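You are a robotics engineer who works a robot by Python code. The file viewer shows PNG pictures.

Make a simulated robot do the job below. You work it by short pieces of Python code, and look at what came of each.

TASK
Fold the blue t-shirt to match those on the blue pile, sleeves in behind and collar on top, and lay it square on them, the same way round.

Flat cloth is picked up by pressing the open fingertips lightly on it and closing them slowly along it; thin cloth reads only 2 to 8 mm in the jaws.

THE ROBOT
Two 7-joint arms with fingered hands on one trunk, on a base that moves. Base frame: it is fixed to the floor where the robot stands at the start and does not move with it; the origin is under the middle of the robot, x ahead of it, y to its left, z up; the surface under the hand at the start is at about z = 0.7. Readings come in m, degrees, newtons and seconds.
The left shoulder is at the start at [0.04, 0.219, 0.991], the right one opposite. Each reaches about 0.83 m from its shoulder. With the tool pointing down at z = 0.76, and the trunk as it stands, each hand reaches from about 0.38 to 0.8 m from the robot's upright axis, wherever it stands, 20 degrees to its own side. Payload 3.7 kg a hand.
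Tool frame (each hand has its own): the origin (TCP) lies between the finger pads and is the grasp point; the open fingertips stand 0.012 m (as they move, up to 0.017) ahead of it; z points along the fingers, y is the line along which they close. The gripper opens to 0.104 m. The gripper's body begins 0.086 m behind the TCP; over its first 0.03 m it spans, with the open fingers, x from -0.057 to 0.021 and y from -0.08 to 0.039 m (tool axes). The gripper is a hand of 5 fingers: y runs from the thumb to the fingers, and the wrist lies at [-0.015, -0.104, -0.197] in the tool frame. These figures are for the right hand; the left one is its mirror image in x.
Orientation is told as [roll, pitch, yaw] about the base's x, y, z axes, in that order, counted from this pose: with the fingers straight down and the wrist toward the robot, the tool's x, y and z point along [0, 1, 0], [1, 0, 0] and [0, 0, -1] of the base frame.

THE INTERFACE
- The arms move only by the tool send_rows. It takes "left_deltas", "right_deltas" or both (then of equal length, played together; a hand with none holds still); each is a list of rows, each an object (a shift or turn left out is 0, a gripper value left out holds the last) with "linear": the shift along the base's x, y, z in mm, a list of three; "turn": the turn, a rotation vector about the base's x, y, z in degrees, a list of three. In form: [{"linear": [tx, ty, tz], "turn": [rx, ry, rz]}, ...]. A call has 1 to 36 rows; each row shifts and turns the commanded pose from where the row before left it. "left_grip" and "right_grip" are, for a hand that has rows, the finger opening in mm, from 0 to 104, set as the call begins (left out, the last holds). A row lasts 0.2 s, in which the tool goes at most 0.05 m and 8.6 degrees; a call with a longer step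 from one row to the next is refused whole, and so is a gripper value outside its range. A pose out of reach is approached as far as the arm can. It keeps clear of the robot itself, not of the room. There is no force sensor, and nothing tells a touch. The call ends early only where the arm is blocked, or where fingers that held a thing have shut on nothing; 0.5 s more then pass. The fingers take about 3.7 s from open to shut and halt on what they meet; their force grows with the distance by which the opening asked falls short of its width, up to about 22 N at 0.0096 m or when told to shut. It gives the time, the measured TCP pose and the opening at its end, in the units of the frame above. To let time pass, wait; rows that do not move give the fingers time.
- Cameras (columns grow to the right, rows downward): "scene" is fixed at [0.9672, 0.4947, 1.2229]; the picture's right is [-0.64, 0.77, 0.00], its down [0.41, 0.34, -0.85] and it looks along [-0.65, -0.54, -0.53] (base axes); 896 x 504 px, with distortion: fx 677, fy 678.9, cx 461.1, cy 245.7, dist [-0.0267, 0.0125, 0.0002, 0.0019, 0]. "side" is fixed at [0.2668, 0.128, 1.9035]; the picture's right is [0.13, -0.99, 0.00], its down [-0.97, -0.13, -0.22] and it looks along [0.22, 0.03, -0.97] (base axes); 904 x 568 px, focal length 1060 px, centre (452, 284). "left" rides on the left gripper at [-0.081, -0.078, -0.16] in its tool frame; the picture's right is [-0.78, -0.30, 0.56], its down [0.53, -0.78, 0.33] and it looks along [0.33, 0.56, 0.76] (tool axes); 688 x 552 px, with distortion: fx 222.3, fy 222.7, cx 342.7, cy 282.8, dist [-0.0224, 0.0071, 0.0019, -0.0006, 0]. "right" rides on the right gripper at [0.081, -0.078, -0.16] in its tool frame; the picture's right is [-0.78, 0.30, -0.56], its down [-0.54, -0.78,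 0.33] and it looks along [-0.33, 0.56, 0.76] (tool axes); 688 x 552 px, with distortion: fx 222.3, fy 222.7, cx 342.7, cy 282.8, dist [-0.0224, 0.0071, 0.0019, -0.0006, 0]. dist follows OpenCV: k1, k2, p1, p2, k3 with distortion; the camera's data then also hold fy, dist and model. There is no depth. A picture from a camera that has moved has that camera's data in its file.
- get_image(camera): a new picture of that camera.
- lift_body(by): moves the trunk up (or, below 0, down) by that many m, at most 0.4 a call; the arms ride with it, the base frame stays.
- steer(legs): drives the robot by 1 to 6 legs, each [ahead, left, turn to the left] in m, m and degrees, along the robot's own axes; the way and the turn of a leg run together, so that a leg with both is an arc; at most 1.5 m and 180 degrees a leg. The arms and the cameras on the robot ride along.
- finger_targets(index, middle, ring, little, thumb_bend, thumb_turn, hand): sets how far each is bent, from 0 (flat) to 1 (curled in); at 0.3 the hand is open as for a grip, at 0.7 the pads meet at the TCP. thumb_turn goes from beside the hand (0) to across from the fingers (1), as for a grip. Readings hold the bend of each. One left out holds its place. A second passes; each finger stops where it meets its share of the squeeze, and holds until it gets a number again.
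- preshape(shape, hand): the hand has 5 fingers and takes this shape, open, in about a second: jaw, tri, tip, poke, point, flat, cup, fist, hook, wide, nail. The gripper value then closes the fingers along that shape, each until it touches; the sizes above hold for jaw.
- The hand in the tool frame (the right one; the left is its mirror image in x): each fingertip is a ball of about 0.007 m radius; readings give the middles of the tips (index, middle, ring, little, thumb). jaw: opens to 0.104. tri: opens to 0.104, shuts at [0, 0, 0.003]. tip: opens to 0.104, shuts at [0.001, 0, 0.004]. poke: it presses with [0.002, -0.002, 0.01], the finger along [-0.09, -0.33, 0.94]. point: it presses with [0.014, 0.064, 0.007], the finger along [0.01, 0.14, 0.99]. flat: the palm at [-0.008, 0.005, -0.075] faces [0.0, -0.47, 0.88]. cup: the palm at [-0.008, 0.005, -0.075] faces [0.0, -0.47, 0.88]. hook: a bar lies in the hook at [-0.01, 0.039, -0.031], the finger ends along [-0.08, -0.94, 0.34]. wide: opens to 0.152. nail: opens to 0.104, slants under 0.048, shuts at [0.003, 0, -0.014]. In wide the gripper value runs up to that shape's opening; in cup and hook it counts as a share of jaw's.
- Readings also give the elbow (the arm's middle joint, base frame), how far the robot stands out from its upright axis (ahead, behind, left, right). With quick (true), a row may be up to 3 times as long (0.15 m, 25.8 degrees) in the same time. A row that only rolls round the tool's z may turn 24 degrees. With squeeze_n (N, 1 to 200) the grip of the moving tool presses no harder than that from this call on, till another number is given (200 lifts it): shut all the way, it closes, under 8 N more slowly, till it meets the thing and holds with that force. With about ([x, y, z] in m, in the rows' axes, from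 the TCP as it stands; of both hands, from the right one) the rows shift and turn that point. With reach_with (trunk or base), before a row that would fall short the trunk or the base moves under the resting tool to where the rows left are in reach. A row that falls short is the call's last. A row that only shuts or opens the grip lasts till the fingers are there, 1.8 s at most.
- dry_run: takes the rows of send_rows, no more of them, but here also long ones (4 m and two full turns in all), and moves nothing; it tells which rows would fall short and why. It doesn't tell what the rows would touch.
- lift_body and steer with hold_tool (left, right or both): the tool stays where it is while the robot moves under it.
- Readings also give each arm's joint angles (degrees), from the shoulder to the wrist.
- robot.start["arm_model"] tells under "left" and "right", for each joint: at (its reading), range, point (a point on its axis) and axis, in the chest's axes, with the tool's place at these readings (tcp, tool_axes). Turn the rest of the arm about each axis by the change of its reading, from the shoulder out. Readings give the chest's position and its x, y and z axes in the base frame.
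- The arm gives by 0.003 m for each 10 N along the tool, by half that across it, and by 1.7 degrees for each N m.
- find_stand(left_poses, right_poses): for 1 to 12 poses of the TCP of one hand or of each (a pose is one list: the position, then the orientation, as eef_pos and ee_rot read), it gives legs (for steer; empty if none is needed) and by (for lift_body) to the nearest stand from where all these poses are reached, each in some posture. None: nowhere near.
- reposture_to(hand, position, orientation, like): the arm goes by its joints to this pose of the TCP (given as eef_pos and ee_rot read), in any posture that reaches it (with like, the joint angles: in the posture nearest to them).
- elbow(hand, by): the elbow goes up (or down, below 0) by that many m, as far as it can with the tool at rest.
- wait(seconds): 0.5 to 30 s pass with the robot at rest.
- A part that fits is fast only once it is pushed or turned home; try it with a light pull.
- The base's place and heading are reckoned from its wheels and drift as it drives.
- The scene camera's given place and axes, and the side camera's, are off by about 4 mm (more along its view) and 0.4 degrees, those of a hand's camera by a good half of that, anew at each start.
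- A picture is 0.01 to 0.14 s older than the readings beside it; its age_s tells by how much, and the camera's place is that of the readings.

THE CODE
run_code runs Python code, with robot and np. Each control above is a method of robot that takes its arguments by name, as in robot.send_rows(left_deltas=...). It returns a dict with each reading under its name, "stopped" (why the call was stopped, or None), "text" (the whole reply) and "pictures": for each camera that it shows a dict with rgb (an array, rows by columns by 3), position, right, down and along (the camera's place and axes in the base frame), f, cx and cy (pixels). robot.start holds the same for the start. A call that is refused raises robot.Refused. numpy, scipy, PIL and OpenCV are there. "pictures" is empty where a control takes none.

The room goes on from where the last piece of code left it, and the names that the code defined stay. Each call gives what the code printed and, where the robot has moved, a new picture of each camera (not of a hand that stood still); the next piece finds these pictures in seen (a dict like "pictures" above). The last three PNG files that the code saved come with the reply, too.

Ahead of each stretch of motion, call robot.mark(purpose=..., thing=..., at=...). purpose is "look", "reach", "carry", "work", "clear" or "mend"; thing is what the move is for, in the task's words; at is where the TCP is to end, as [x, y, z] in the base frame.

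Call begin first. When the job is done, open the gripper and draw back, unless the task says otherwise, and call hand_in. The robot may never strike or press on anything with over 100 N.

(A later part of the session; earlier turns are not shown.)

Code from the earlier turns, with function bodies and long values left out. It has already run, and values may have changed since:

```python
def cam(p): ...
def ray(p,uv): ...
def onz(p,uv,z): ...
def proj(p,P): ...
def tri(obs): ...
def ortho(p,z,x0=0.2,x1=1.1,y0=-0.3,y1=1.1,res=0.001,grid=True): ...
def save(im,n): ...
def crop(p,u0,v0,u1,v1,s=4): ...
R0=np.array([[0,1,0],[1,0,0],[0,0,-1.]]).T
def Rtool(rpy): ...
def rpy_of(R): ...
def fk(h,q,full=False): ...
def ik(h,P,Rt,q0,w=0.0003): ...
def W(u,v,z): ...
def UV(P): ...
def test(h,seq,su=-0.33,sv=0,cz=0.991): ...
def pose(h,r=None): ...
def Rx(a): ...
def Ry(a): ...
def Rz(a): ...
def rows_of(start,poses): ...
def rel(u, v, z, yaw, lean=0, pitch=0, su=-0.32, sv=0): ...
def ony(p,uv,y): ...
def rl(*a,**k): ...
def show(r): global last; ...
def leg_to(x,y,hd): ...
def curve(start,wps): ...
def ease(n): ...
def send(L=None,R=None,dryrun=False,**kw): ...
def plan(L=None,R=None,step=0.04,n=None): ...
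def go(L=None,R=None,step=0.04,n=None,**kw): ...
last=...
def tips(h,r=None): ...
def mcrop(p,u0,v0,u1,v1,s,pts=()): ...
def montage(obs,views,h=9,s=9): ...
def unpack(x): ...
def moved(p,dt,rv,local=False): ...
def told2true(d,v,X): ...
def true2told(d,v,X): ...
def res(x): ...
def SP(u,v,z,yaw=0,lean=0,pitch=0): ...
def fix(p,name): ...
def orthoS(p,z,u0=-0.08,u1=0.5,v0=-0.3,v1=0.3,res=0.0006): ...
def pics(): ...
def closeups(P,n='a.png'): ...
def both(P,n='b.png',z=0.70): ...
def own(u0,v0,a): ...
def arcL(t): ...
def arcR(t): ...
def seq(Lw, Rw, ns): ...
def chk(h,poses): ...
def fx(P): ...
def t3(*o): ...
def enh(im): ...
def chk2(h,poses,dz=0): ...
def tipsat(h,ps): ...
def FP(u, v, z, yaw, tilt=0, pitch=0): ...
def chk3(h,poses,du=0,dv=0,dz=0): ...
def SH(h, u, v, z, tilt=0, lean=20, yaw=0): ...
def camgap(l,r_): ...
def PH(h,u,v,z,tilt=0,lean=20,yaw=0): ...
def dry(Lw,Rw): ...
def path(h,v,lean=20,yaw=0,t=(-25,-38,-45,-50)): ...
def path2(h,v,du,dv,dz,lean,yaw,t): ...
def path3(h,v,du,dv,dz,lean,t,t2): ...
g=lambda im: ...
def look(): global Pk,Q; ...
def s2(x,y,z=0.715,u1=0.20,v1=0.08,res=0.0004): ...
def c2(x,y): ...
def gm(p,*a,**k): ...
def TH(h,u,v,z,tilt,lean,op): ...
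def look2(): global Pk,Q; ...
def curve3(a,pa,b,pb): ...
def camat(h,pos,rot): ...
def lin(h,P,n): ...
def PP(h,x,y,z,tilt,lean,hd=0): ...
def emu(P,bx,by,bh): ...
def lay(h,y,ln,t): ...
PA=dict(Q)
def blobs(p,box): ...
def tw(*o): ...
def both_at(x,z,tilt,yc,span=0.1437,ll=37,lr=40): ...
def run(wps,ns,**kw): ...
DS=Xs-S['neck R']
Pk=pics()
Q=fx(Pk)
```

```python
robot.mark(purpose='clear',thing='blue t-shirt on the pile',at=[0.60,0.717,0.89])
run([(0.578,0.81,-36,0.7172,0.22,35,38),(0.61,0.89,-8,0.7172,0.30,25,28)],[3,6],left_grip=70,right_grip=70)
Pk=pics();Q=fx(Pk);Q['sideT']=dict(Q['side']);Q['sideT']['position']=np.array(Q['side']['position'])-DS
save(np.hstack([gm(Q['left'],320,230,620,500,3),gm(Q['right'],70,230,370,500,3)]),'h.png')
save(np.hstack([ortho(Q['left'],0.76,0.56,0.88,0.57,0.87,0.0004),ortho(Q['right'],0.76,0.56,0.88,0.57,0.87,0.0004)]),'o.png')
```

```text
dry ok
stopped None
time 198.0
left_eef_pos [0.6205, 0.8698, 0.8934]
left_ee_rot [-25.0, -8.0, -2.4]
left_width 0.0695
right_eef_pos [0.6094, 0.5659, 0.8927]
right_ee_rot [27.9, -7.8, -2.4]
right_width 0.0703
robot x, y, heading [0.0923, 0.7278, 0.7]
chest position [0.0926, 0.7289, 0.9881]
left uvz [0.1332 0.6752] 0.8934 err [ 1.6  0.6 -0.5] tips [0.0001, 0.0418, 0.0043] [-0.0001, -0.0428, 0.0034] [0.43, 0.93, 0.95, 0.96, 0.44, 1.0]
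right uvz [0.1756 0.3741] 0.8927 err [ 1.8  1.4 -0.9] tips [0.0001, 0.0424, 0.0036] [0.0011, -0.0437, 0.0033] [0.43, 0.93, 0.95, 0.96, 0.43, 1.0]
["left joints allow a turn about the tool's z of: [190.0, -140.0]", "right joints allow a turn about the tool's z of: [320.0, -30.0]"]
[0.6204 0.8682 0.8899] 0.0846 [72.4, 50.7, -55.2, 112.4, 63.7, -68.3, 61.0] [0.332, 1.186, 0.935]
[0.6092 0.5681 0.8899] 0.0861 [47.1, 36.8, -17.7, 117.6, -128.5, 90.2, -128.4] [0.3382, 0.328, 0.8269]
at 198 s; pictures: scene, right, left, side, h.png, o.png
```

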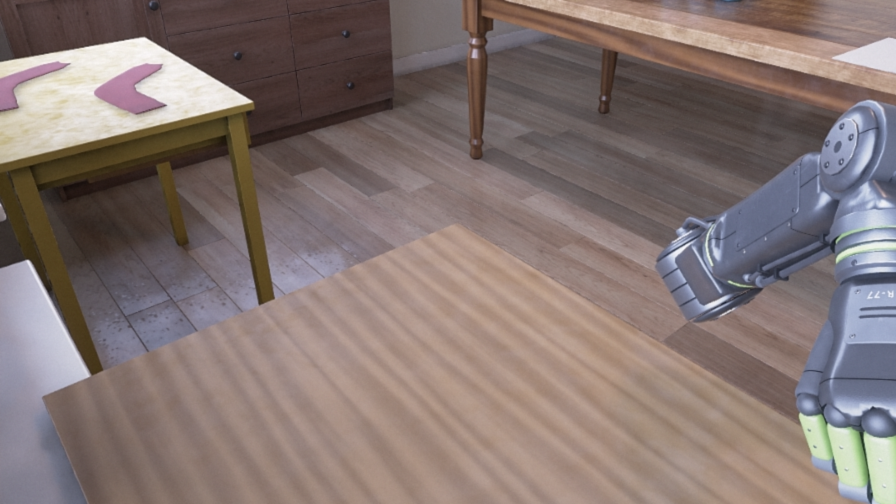

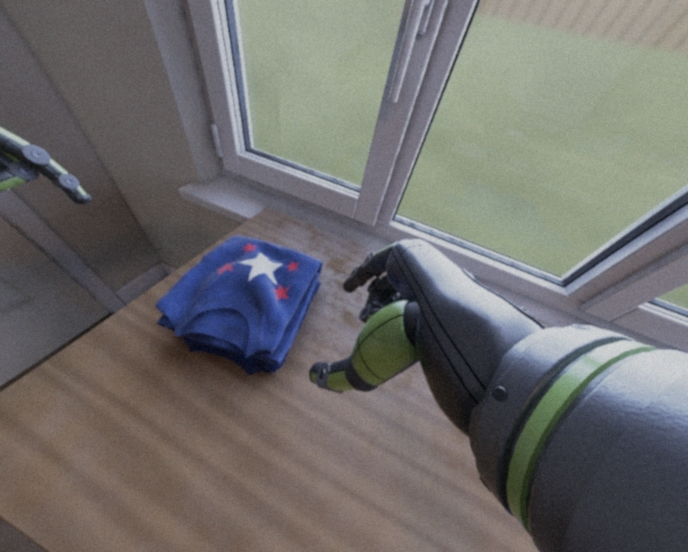

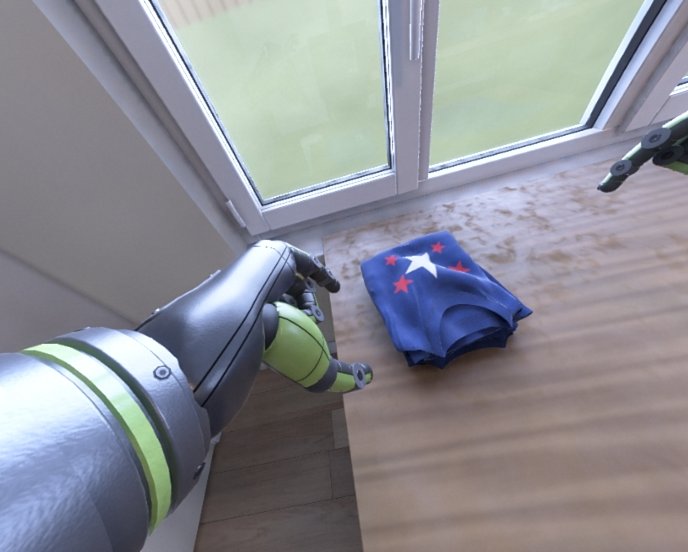

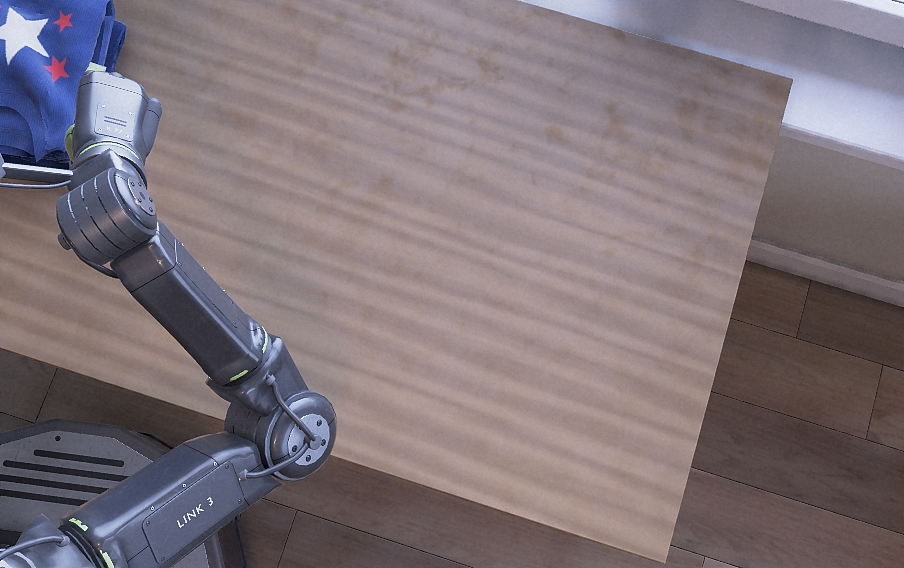

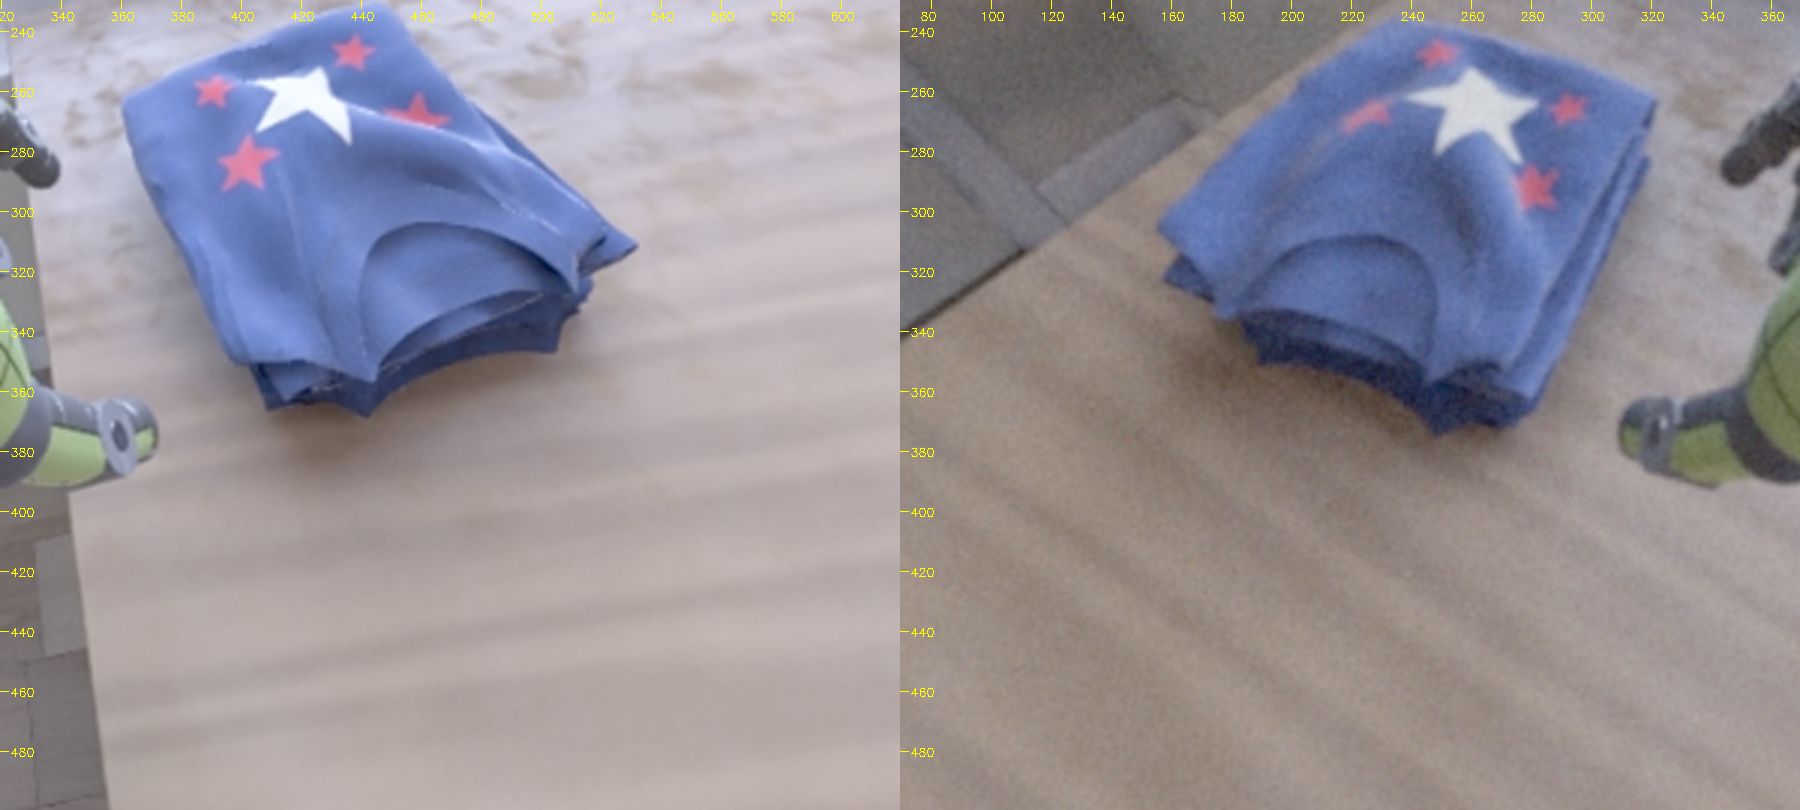

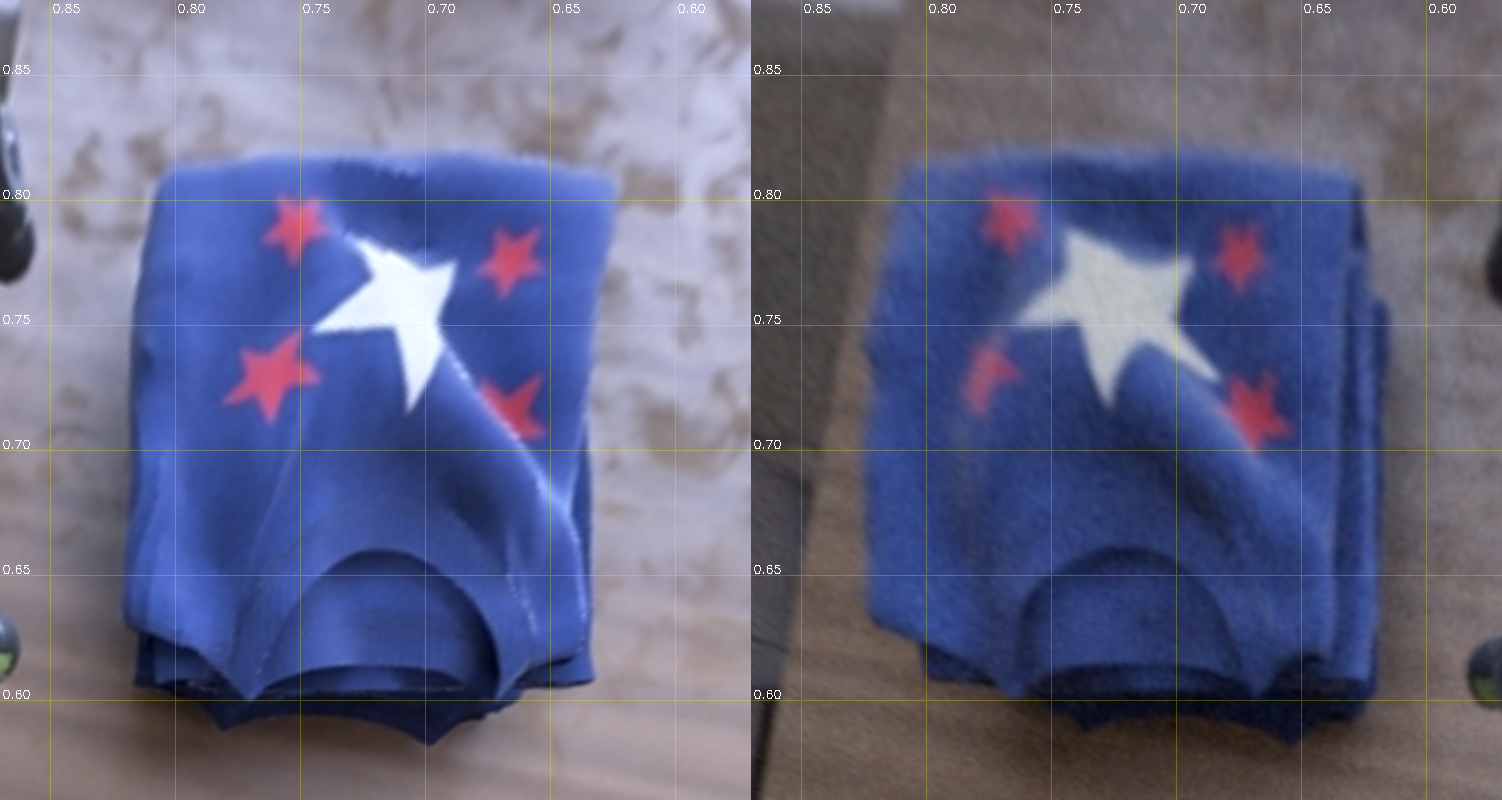

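```python
def oL(x,y,z=0.76): return tuple(proj(Q['left'],[[0.88-y*0.0004,0.87-x*0.0004,z]])[0][0])
def oR(x,y,z=0.76): return tuple(proj(Q['right'],[[0.88-y*0.0004,0.87-(x-751)*0.0004,z]])[0][0])
F0={}
for n,a,b in[('far red L',(296,228),(1010,220)),('far red R',(511,262),(1240,257)),('near red L',(270,378),(988,375)),('near red R',(520,410),(1255,413)),('white near tip',(408,412),(1110,408)),('white L arm',(312,333),(1010,324)),('white far R',(457,261),(1193,258)),('white far L',(350,237),(1066,229)),('collar front',(378,549),(1120,547)),('neck L',(250,699),(1018,697)),('neck R',(498,699),(1256,697)),('shoulder L',(128,630),(872,622)),('shoulder R',(585,650),(1330,655)),('hem L',(160,693),(922,675)),('hem R',(594,682),(1368,690)),('fold L',(165,175),(905,172)),('fold R',(614,178),(1358,178))]:
    print(n,end=' ');F0[n]=tw(('left',oL(*a)),('right',oR(*b)))
```

```text
far red L [0.7775 0.7567 0.7738] [0.001, 0.001]
far red R [0.7686 0.6712 0.7686] [0.0006, 0.0006]
near red L [0.7203 0.7664 0.7724] [0.0003, 0.0003]
near red R [0.7113 0.6664 0.7661] [0.0005, 0.0005]
white near tip [0.7036 0.7165 0.7782] [0.0004, 0.0004]
white L arm [0.7332 0.7529 0.7794] [0.0011, 0.0011]
white far R [0.771  0.6906 0.7659] [0.0004, 0.0004]
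white far L [0.7747 0.7358 0.7732] [0.001, 0.001]
collar front [0.659  0.7205 0.7635] [0.0003, 0.0003]
neck L [0.6028 0.7677 0.7532] [0.0005, 0.0005]
neck R [0.6016 0.6689 0.7573] [0.0005, 0.0005]
shoulder L [0.6286 0.8191 0.7625] [0.0015, 0.0015]
shoulder R [0.6182 0.638  0.7621] [0.0009, 0.0009]
hem L [0.6078 0.8046 0.7555] [0.0036, 0.0036]
hem R [0.6086 0.6251 0.7503] [0.0014, 0.0014]
fold L [0.8064 0.8048 0.7642] [0.0004, 0.0004]
fold R [0.8061 0.6267 0.7627] [0.0, 0.0]
at 198 s; pictures: none, as the robot has not moved
```

```python
robot.mark(purpose='work',thing='blue t-shirt on the pile (pat flat)',at=[0.70,0.725,0.70])
rr=robot.preshape(shape='flat',hand='left');show(rr)
ft=np.array(last['left_fingertips']);print(ft,last['left_bend'])
for t in(-28,-22):
    R=Ry(t)@R0;print(t,np.round(ft@R.T,3).tolist(),'palm',np.round(R@[0.008,0.005,-0.075],3),'cam',np.round(R@[-0.081,-0.078,-0.16],3))
Pk=pics();Q=fx(Pk)
```

```text
stopped None
time 198.9
left_eef_pos [0.6207, 0.8699, 0.8936]
left_ee_rot [-25.0, -8.0, -2.4]
left_width 0.096
right_eef_pos [0.6094, 0.5659, 0.8925]
right_ee_rot [27.9, -7.8, -2.4]
right_width 0.0703
robot x, y, heading [0.0923, 0.7278, 0.7]
chest position [0.0926, 0.7289, 0.9881]
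[[-0.0112  0.0928 -0.0223]
 [ 0.0108  0.0993 -0.0133]
 [ 0.0316  0.0886 -0.0163]
 [ 0.0561  0.0672 -0.0281]
 [-0.0467  0.0556 -0.048 ]] [0.03, 0.05, 0.08, 0.15, 0.33, 0.03]
-28 [[0.071, -0.011, 0.063], [0.081, 0.011, 0.058], [0.071, 0.032, 0.056], [0.046, 0.056, 0.056], [0.027, -0.047, 0.068]] palm [-0.031  0.008  0.069] cam [-0.144 -0.081  0.105]
-22 [[0.078, -0.011, 0.055], [0.087, 0.011, 0.05], [0.076, 0.032, 0.048], [0.052, 0.056, 0.051], [0.034, -0.047, 0.065]] palm [-0.023  0.008  0.071] cam [-0.132 -0.081  0.119]
at 199 s; pictures: scene, left, side
```

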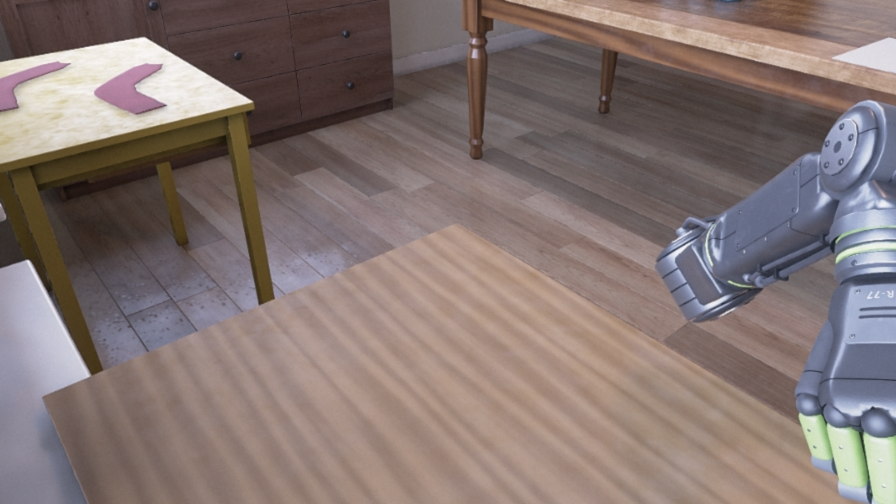

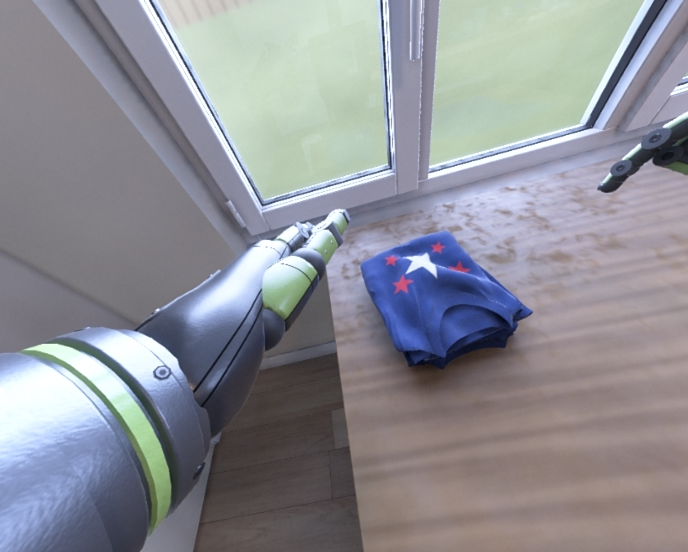

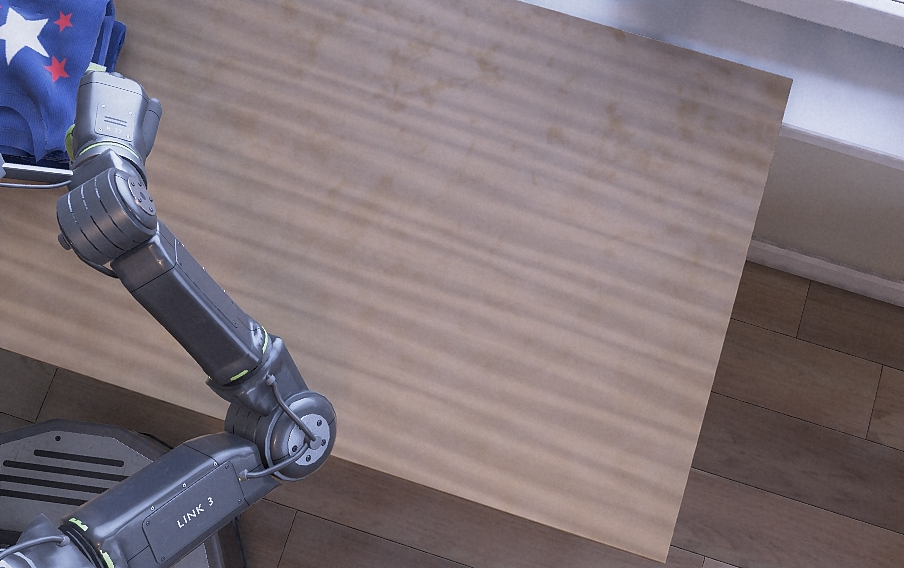

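```python
def FL(x,y,z,t=-31,ln=0): return np.array([x,y,z]),Ry(t)@Rx(-ln)@R0
Rr=PP('right',0.60,0.50,0.88,-12,30,0)
l,r=seq([FL(0.685,0.745,0.80,-27,5),FL(0.707,0.719,0.74),FL(0.707,0.716,0.712),FL(0.707,0.712,0.699)],[PP('right',0.602,0.51,0.882,-11,30,0),Rr,Rr,Rr],[6,3,3,3])
print(camgap(l,r))
if send(l,r,dryrun=True):
    send(l,r)
print(np.round(tips('left'),3),last['left_bend'],last['left_elbow'])
Pk=pics();Q=fx(Pk)
save(gm(Q['right'],100,170,380,400,4),'h.png')
```

```text
0.2274036751607841
dry ok
stopped None
time 203.1
left_eef_pos [0.7078, 0.7121, 0.6989]
left_ee_rot [-0.1, -31.0, 0.1]
left_width 0.096
right_eef_pos [0.6045, 0.4981, 0.8832]
right_ee_rot [30.1, -12.0, -0.2]
right_width 0.0703
robot x, y, heading [0.0923, 0.7278, 0.7]
chest position [0.0929, 0.7274, 0.9865]
left uvz [0.2468 0.5353] 0.6989 err [ 0.8  0.1 -0.1] tips [-0.0119, 0.0962, -0.0249] [-0.0411, 0.0556, -0.0473] [0.0, 0.0, 0.0, 0.0, 0.7, 0.0]
right uvz [0.1826 0.3065] 0.8832 err [ 1.   0.9 -0.6] tips [0.0001, 0.0424, 0.0036] [0.0011, -0.0437, 0.0033] [0.43, 0.93, 0.95, 0.96, 0.43, 1.0]
["left joints allow a turn about the tool's z of: [80.0, -80.0]", "right joints allow a turn about the tool's z of: [330.0, -20.0]"]
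[[0.777 0.7   0.77 ]
 [0.788 0.724 0.771]
 [0.78  0.744 0.769]
 [0.753 0.767 0.769]
 [0.731 0.671 0.768]] [0.0, 0.0, 0.0, 0.0, 0.7, 0.0] [0.405, 0.999, 0.8379]
at 203 s; pictures: scene, right, left, side, h.png
```

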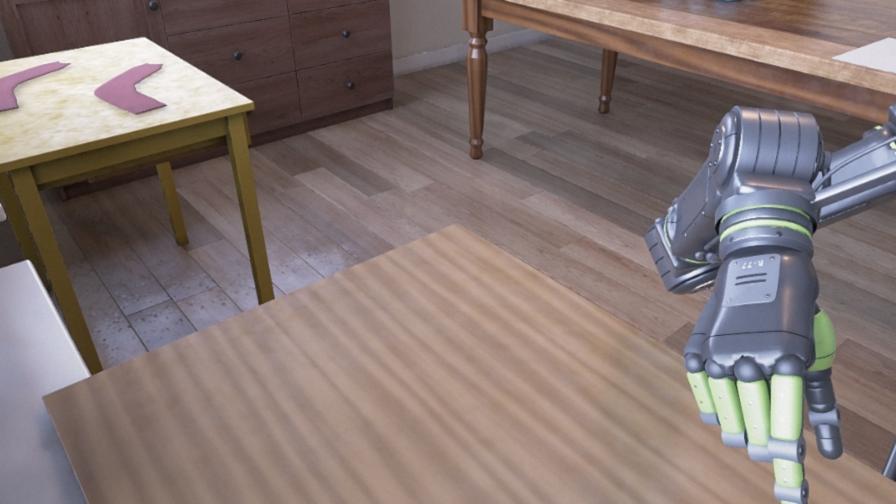

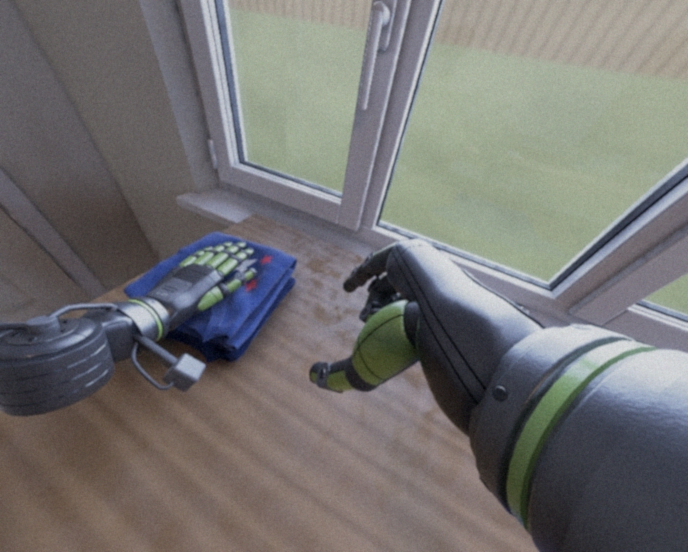

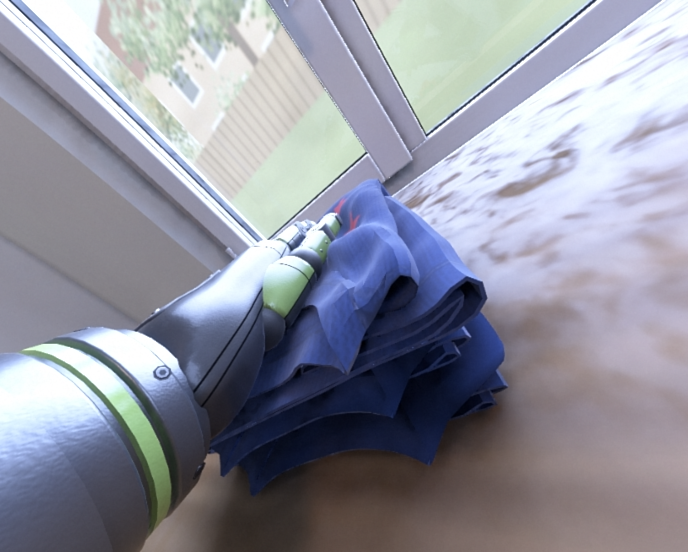

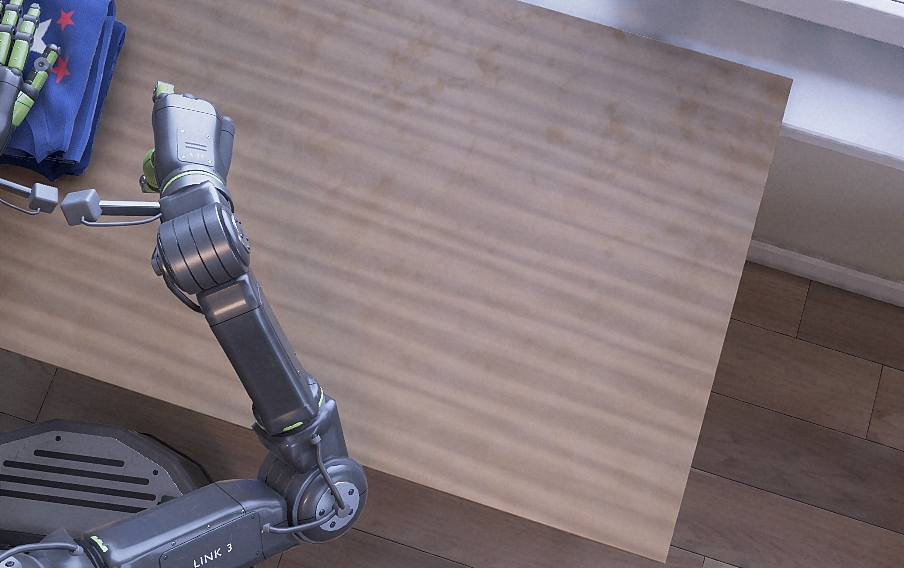

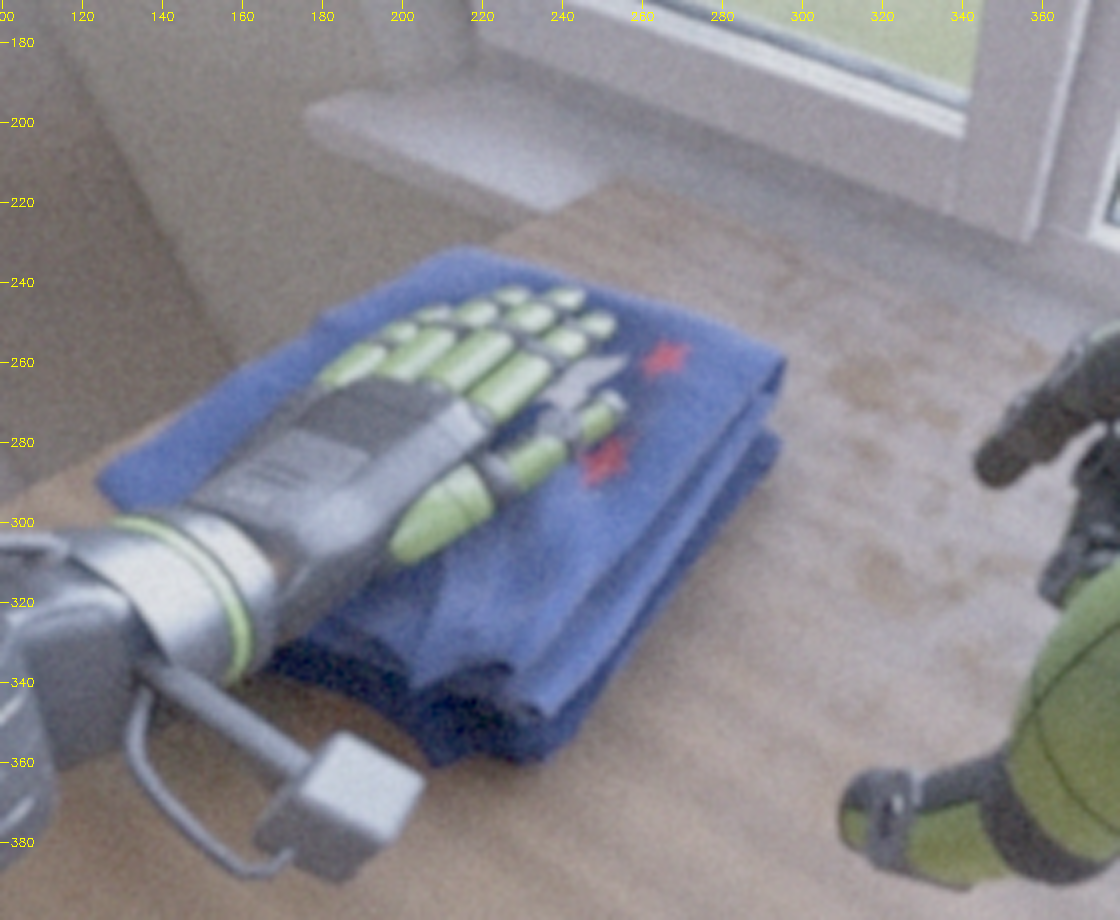

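```python
send([FL(0.707,0.711,0.696),FL(0.707,0.710,0.693),FL(0.707,0.709,0.690),FL(0.707,0.709,0.690)],None)
robot.mark(purpose='clear',thing='blue t-shirt on the pile',at=[0.61,0.89,0.88])
l,r=seq([FL(0.707,0.709,0.705),FL(0.70,0.715,0.75),FL(0.61,0.89,0.88,-10,25)],None,[3,3,7])
if send(l,None,dryrun=True): send(l,None)
Pk=pics();Q=fx(Pk);Q['sideT']=dict(Q['side']);Q['sideT']['position']=np.array(Q['side']['position'])-DS
save(np.hstack([gm(Q['left'],340,200,560,390,4),gm(Q['right'],100,200,320,390,4)]),'h.png')
save(np.hstack([ortho(Q['left'],0.76,0.56,0.88,0.57,0.87,0.0004),ortho(Q['right'],0.76,0.56,0.88,0.57,0.87,0.0004)]),'o.png')
save(enh(crop(Pk['side'],0,0,200,220,4)),'s.png')
```

```text
stopped None
time 204.2
left_eef_pos [0.7083, 0.7096, 0.6902]
left_ee_rot [-0.1, -31.0, 0.1]
left_width 0.0
right_eef_pos [0.6044, 0.4981, 0.8832]
right_ee_rot [30.1, -12.0, -0.2]
right_width 0.0703
robot x, y, heading [0.0923, 0.7278, 0.7]
chest position [0.0928, 0.7275, 0.9865]
left uvz [0.2477 0.5329] 0.6902 err [1.3 0.6 0.2] tips [-0.0119, 0.0962, -0.0249] [-0.0402, 0.0565, -0.0481] [0.0, 0.0, 0.0, 0.0, 0.7, 0.0]
right uvz [0.1825 0.3065] 0.8832 err [ 0.9  0.9 -0.6] tips [0.0001, 0.0424, 0.0036] [0.0011, -0.0437, 0.0033] [0.43, 0.93, 0.95, 0.96, 0.43, 1.0]
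["left joints allow a turn about the tool's z of: [90.0, -80.0]"]
dry ok
stopped None
time 208.5
left_eef_pos [0.6114, 0.8906, 0.8793]
left_ee_rot [-25.0, -10.1, 0.1]
left_width 0.0
right_eef_pos [0.6048, 0.4989, 0.8835]
right_ee_rot [30.1, -12.0, -0.2]
right_width 0.0703
robot x, y, heading [0.0923, 0.7278, 0.7]
chest position [0.0925, 0.7289, 0.9873]
left uvz [0.1206 0.6941] 0.8793 err [ 1.4  0.6 -0.7] tips [-0.0119, 0.0962, -0.0249] [-0.0396, 0.0578, -0.0472] [0.0, 0.0, 0.0, 0.0, 0.7, 0.0]
right uvz [0.1828 0.3073] 0.8835 err [ 1.3  1.7 -0.3] tips [0.0001, 0.0424, 0.0036] [0.0011, -0.0437, 0.0033] [0.43, 0.93, 0.95, 0.96, 0.43, 1.0]
["left joints allow a turn about the tool's z of: [200.0, -130.0]"]
at 208 s; pictures: scene, left, side, h.png, o.png, s.png
```

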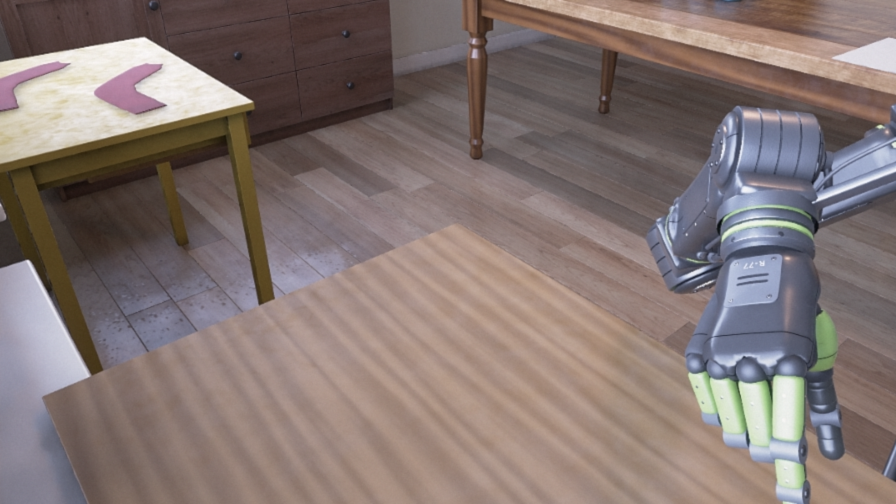

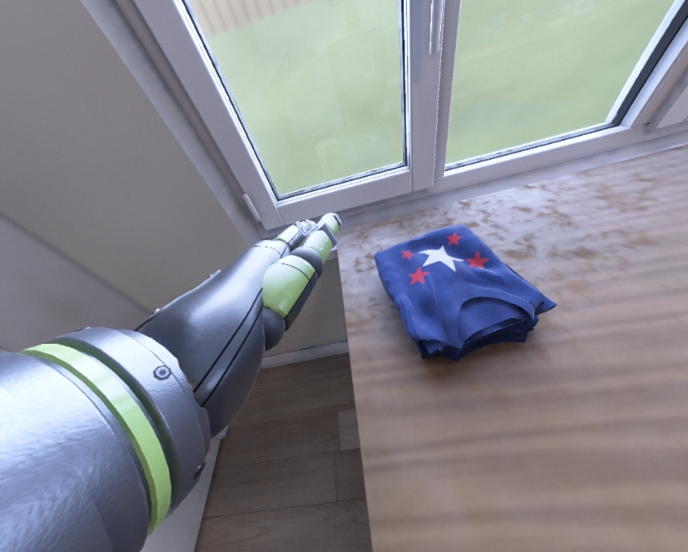

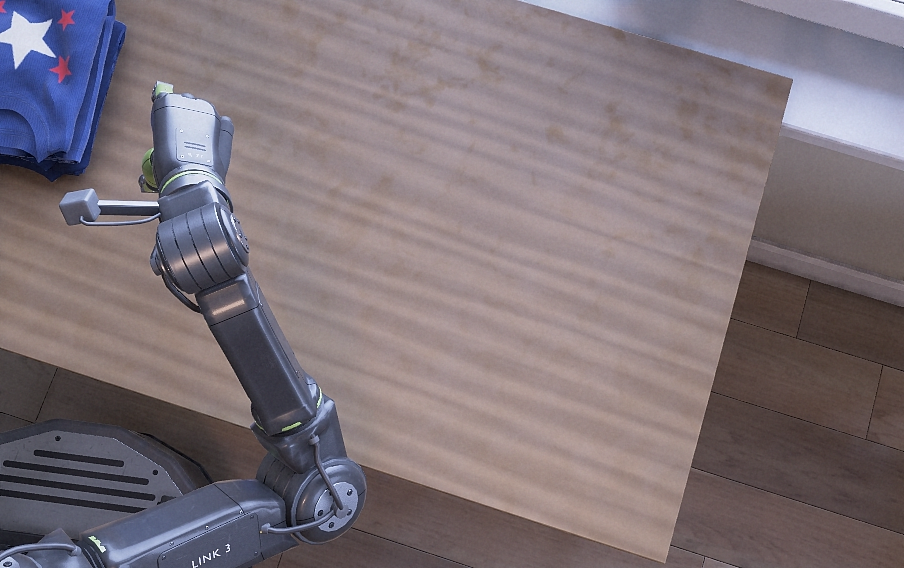

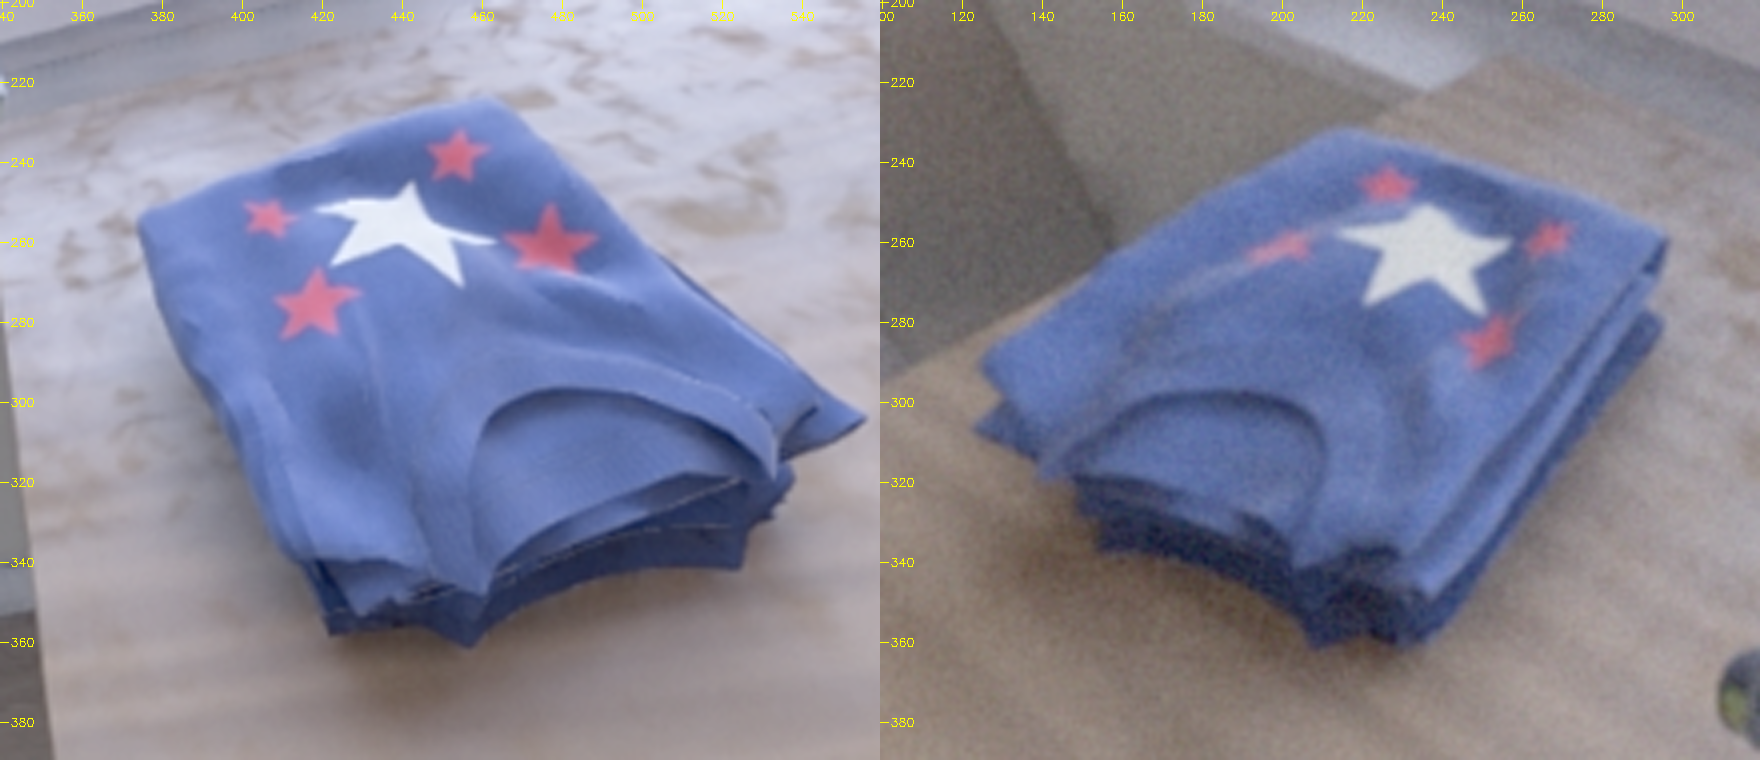

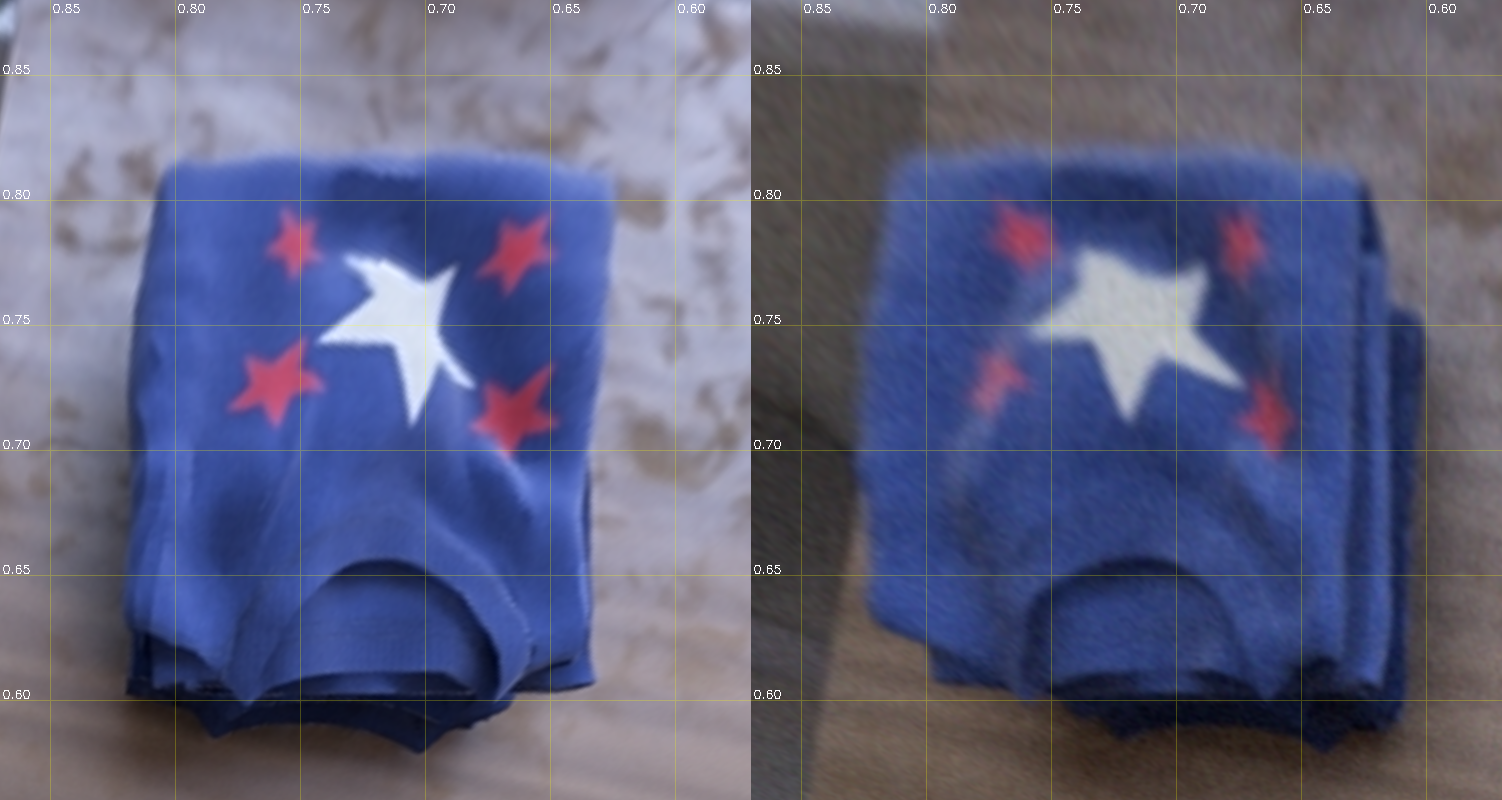

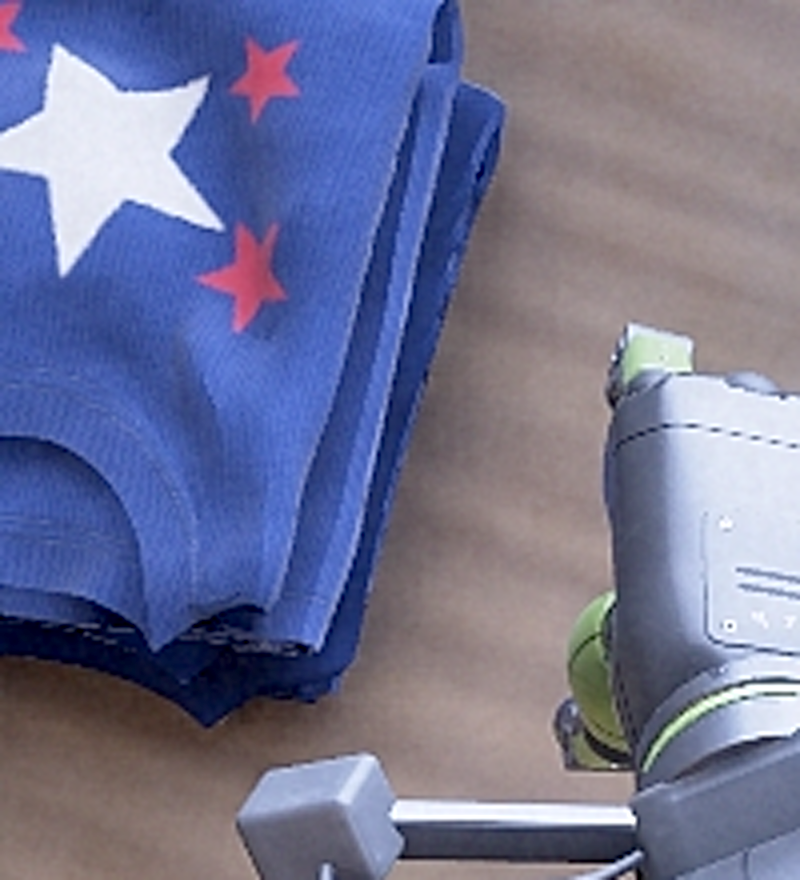

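```python
for n,a,b in[('far red L',(295,243),(1026,238)),('far red R',(516,253),(1241,245)),('near red L',(277,383),(997,382)),('near red R',(512,413),(1268,418)),('white near tip',(413,427),(1129,424)),('white L arm',(317,342),(1030,331)),('collar front',(385,559),(1130,557)),('neck L',(247,702),(1025,697)),('neck R',(497,700),(1268,700)),('shoulder L',(130,622),(872,615)),('fold L',(168,170),(900,163)),('fold R',(614,176),(1366,178))]:
    print(n,end=' ');tw(('left',oL(*a)),('right',oR(*b)))
robot.mark(purpose='clear',thing='blue t-shirt on the pile',at=[0.57,0.90,0.91])
l,r=seq([FL(0.575,0.90,0.91,-10,25)],[PP('right',0.565,0.495,0.905,-12,30,0)],[5])
if send(l,r,dryrun=True): send(l,r,left_grip=104,right_grip=104)
```

```text
far red L [0.7782 0.7543 0.7654] [0.0006, 0.0006]
far red R [0.773  0.6687 0.7673] [0.001, 0.001]
near red L [0.72   0.763  0.7685] [0.0, 0.0]
near red R [0.7149 0.6644 0.7585] [0.0008, 0.0008]
white near tip [0.7025 0.7108 0.7695] [0.0003, 0.0003]
white L arm [0.7364 0.7478 0.7701] [0.0014, 0.0014]
collar front [0.6558 0.7169 0.7617] [0.0003, 0.0003]
neck L [0.6031 0.7678 0.752 ] [0.0011, 0.0011]
neck R [0.6021 0.6668 0.7542] [0.0001, 0.0001]
shoulder L [0.6315 0.8184 0.7622] [0.0012, 0.0012]
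fold L [0.8078 0.804  0.7649] [0.0008, 0.0008]
fold R [0.8095 0.6243 0.7597] [0.0003, 0.0003]
dry ok
stopped None
time 210.9
left_eef_pos [0.5764, 0.9007, 0.9091]
left_ee_rot [-25.0, -10.1, 0.1]
left_width 0.0
right_eef_pos [0.5692, 0.4936, 0.9086]
right_ee_rot [30.1, -12.0, -0.2]
right_width 0.0977
robot x, y, heading [0.0923, 0.7278, 0.7]
chest position [0.0923, 0.7289, 0.9872]
left uvz [0.0844 0.6979] 0.9091 err [ 1.4  0.7 -0.9] tips [-0.0119, 0.0962, -0.0249] [-0.0396, 0.0578, -0.0472] [0.0, 0.0, 0.0, 0.0, 0.7, 0.0]
right uvz [0.1487 0.2959] 0.9086 err [ 0.7  1.4 -0.2] tips [0.0001, 0.0582, 0.0018] [-0.0002, -0.0599, 0.0004] [0.3, 0.93, 0.95, 0.96, 0.34, 0.98]
["left joints allow a turn about the tool's z of: [210.0, -120.0]", "right joints allow a turn about the tool's z of: [330.0, -20.0]"]
at 211 s; pictures: scene, right, left, side
```

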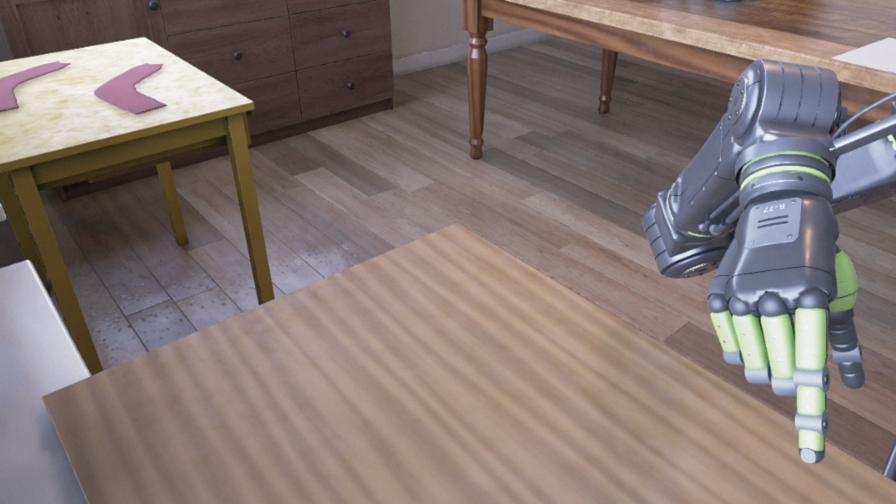

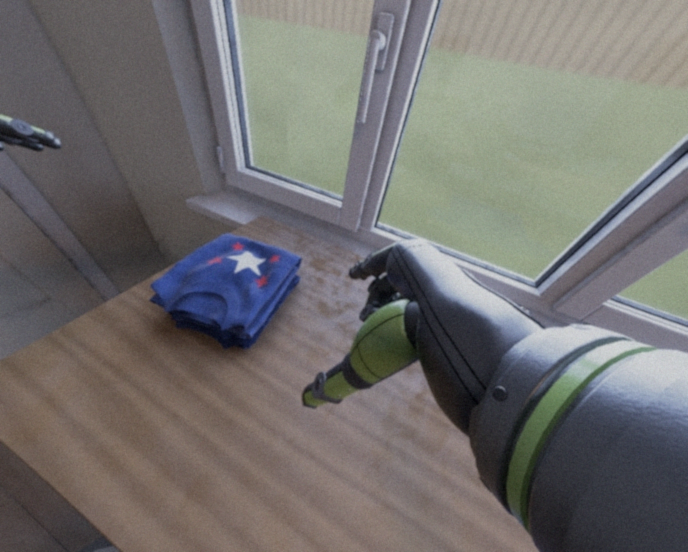

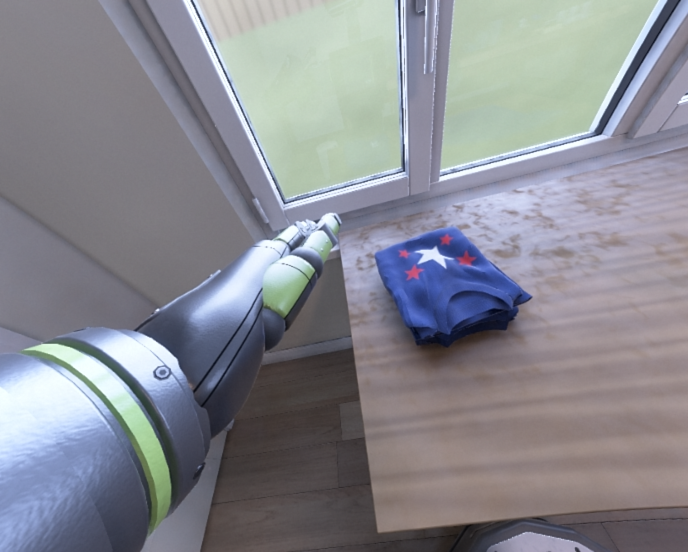

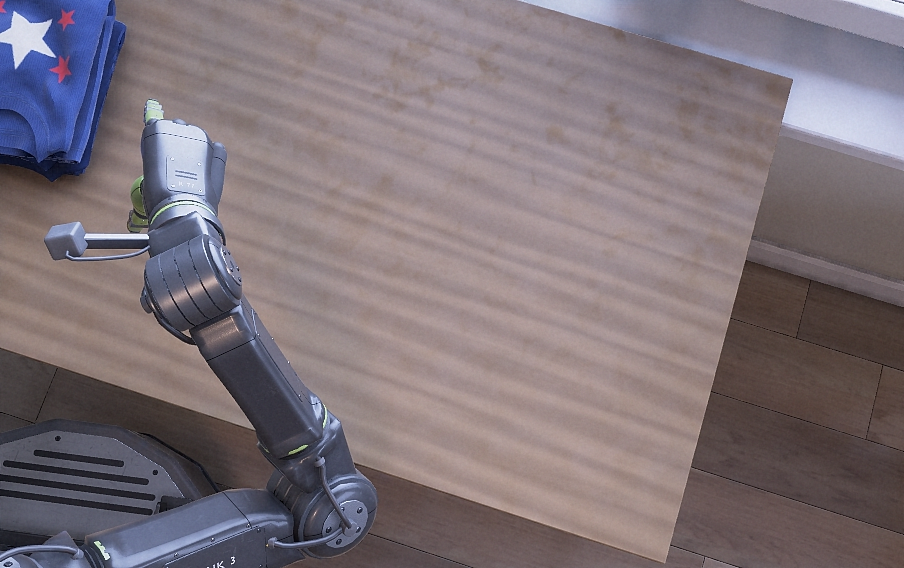

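```python
rr=robot.preshape(shape='jaw',hand='left');show(rr)
Pk=pics()
save(np.hstack([g(crop(Pk['left'],350,205,560,370,4)),g(crop(Pk['right'],120,205,330,370,4))]),'h.png')
```

```text
stopped None
time 213.9
left_eef_pos [0.5764, 0.9006, 0.9091]
left_ee_rot [-25.0, -10.1, 0.1]
left_width 0.0964
right_eef_pos [0.5692, 0.4936, 0.9086]
right_ee_rot [30.1, -12.0, -0.2]
right_width 0.0977
robot x, y, heading [0.0923, 0.7278, 0.7]
chest position [0.0923, 0.7289, 0.9872]
at 215 s; pictures: scene, left, side, h.png
```

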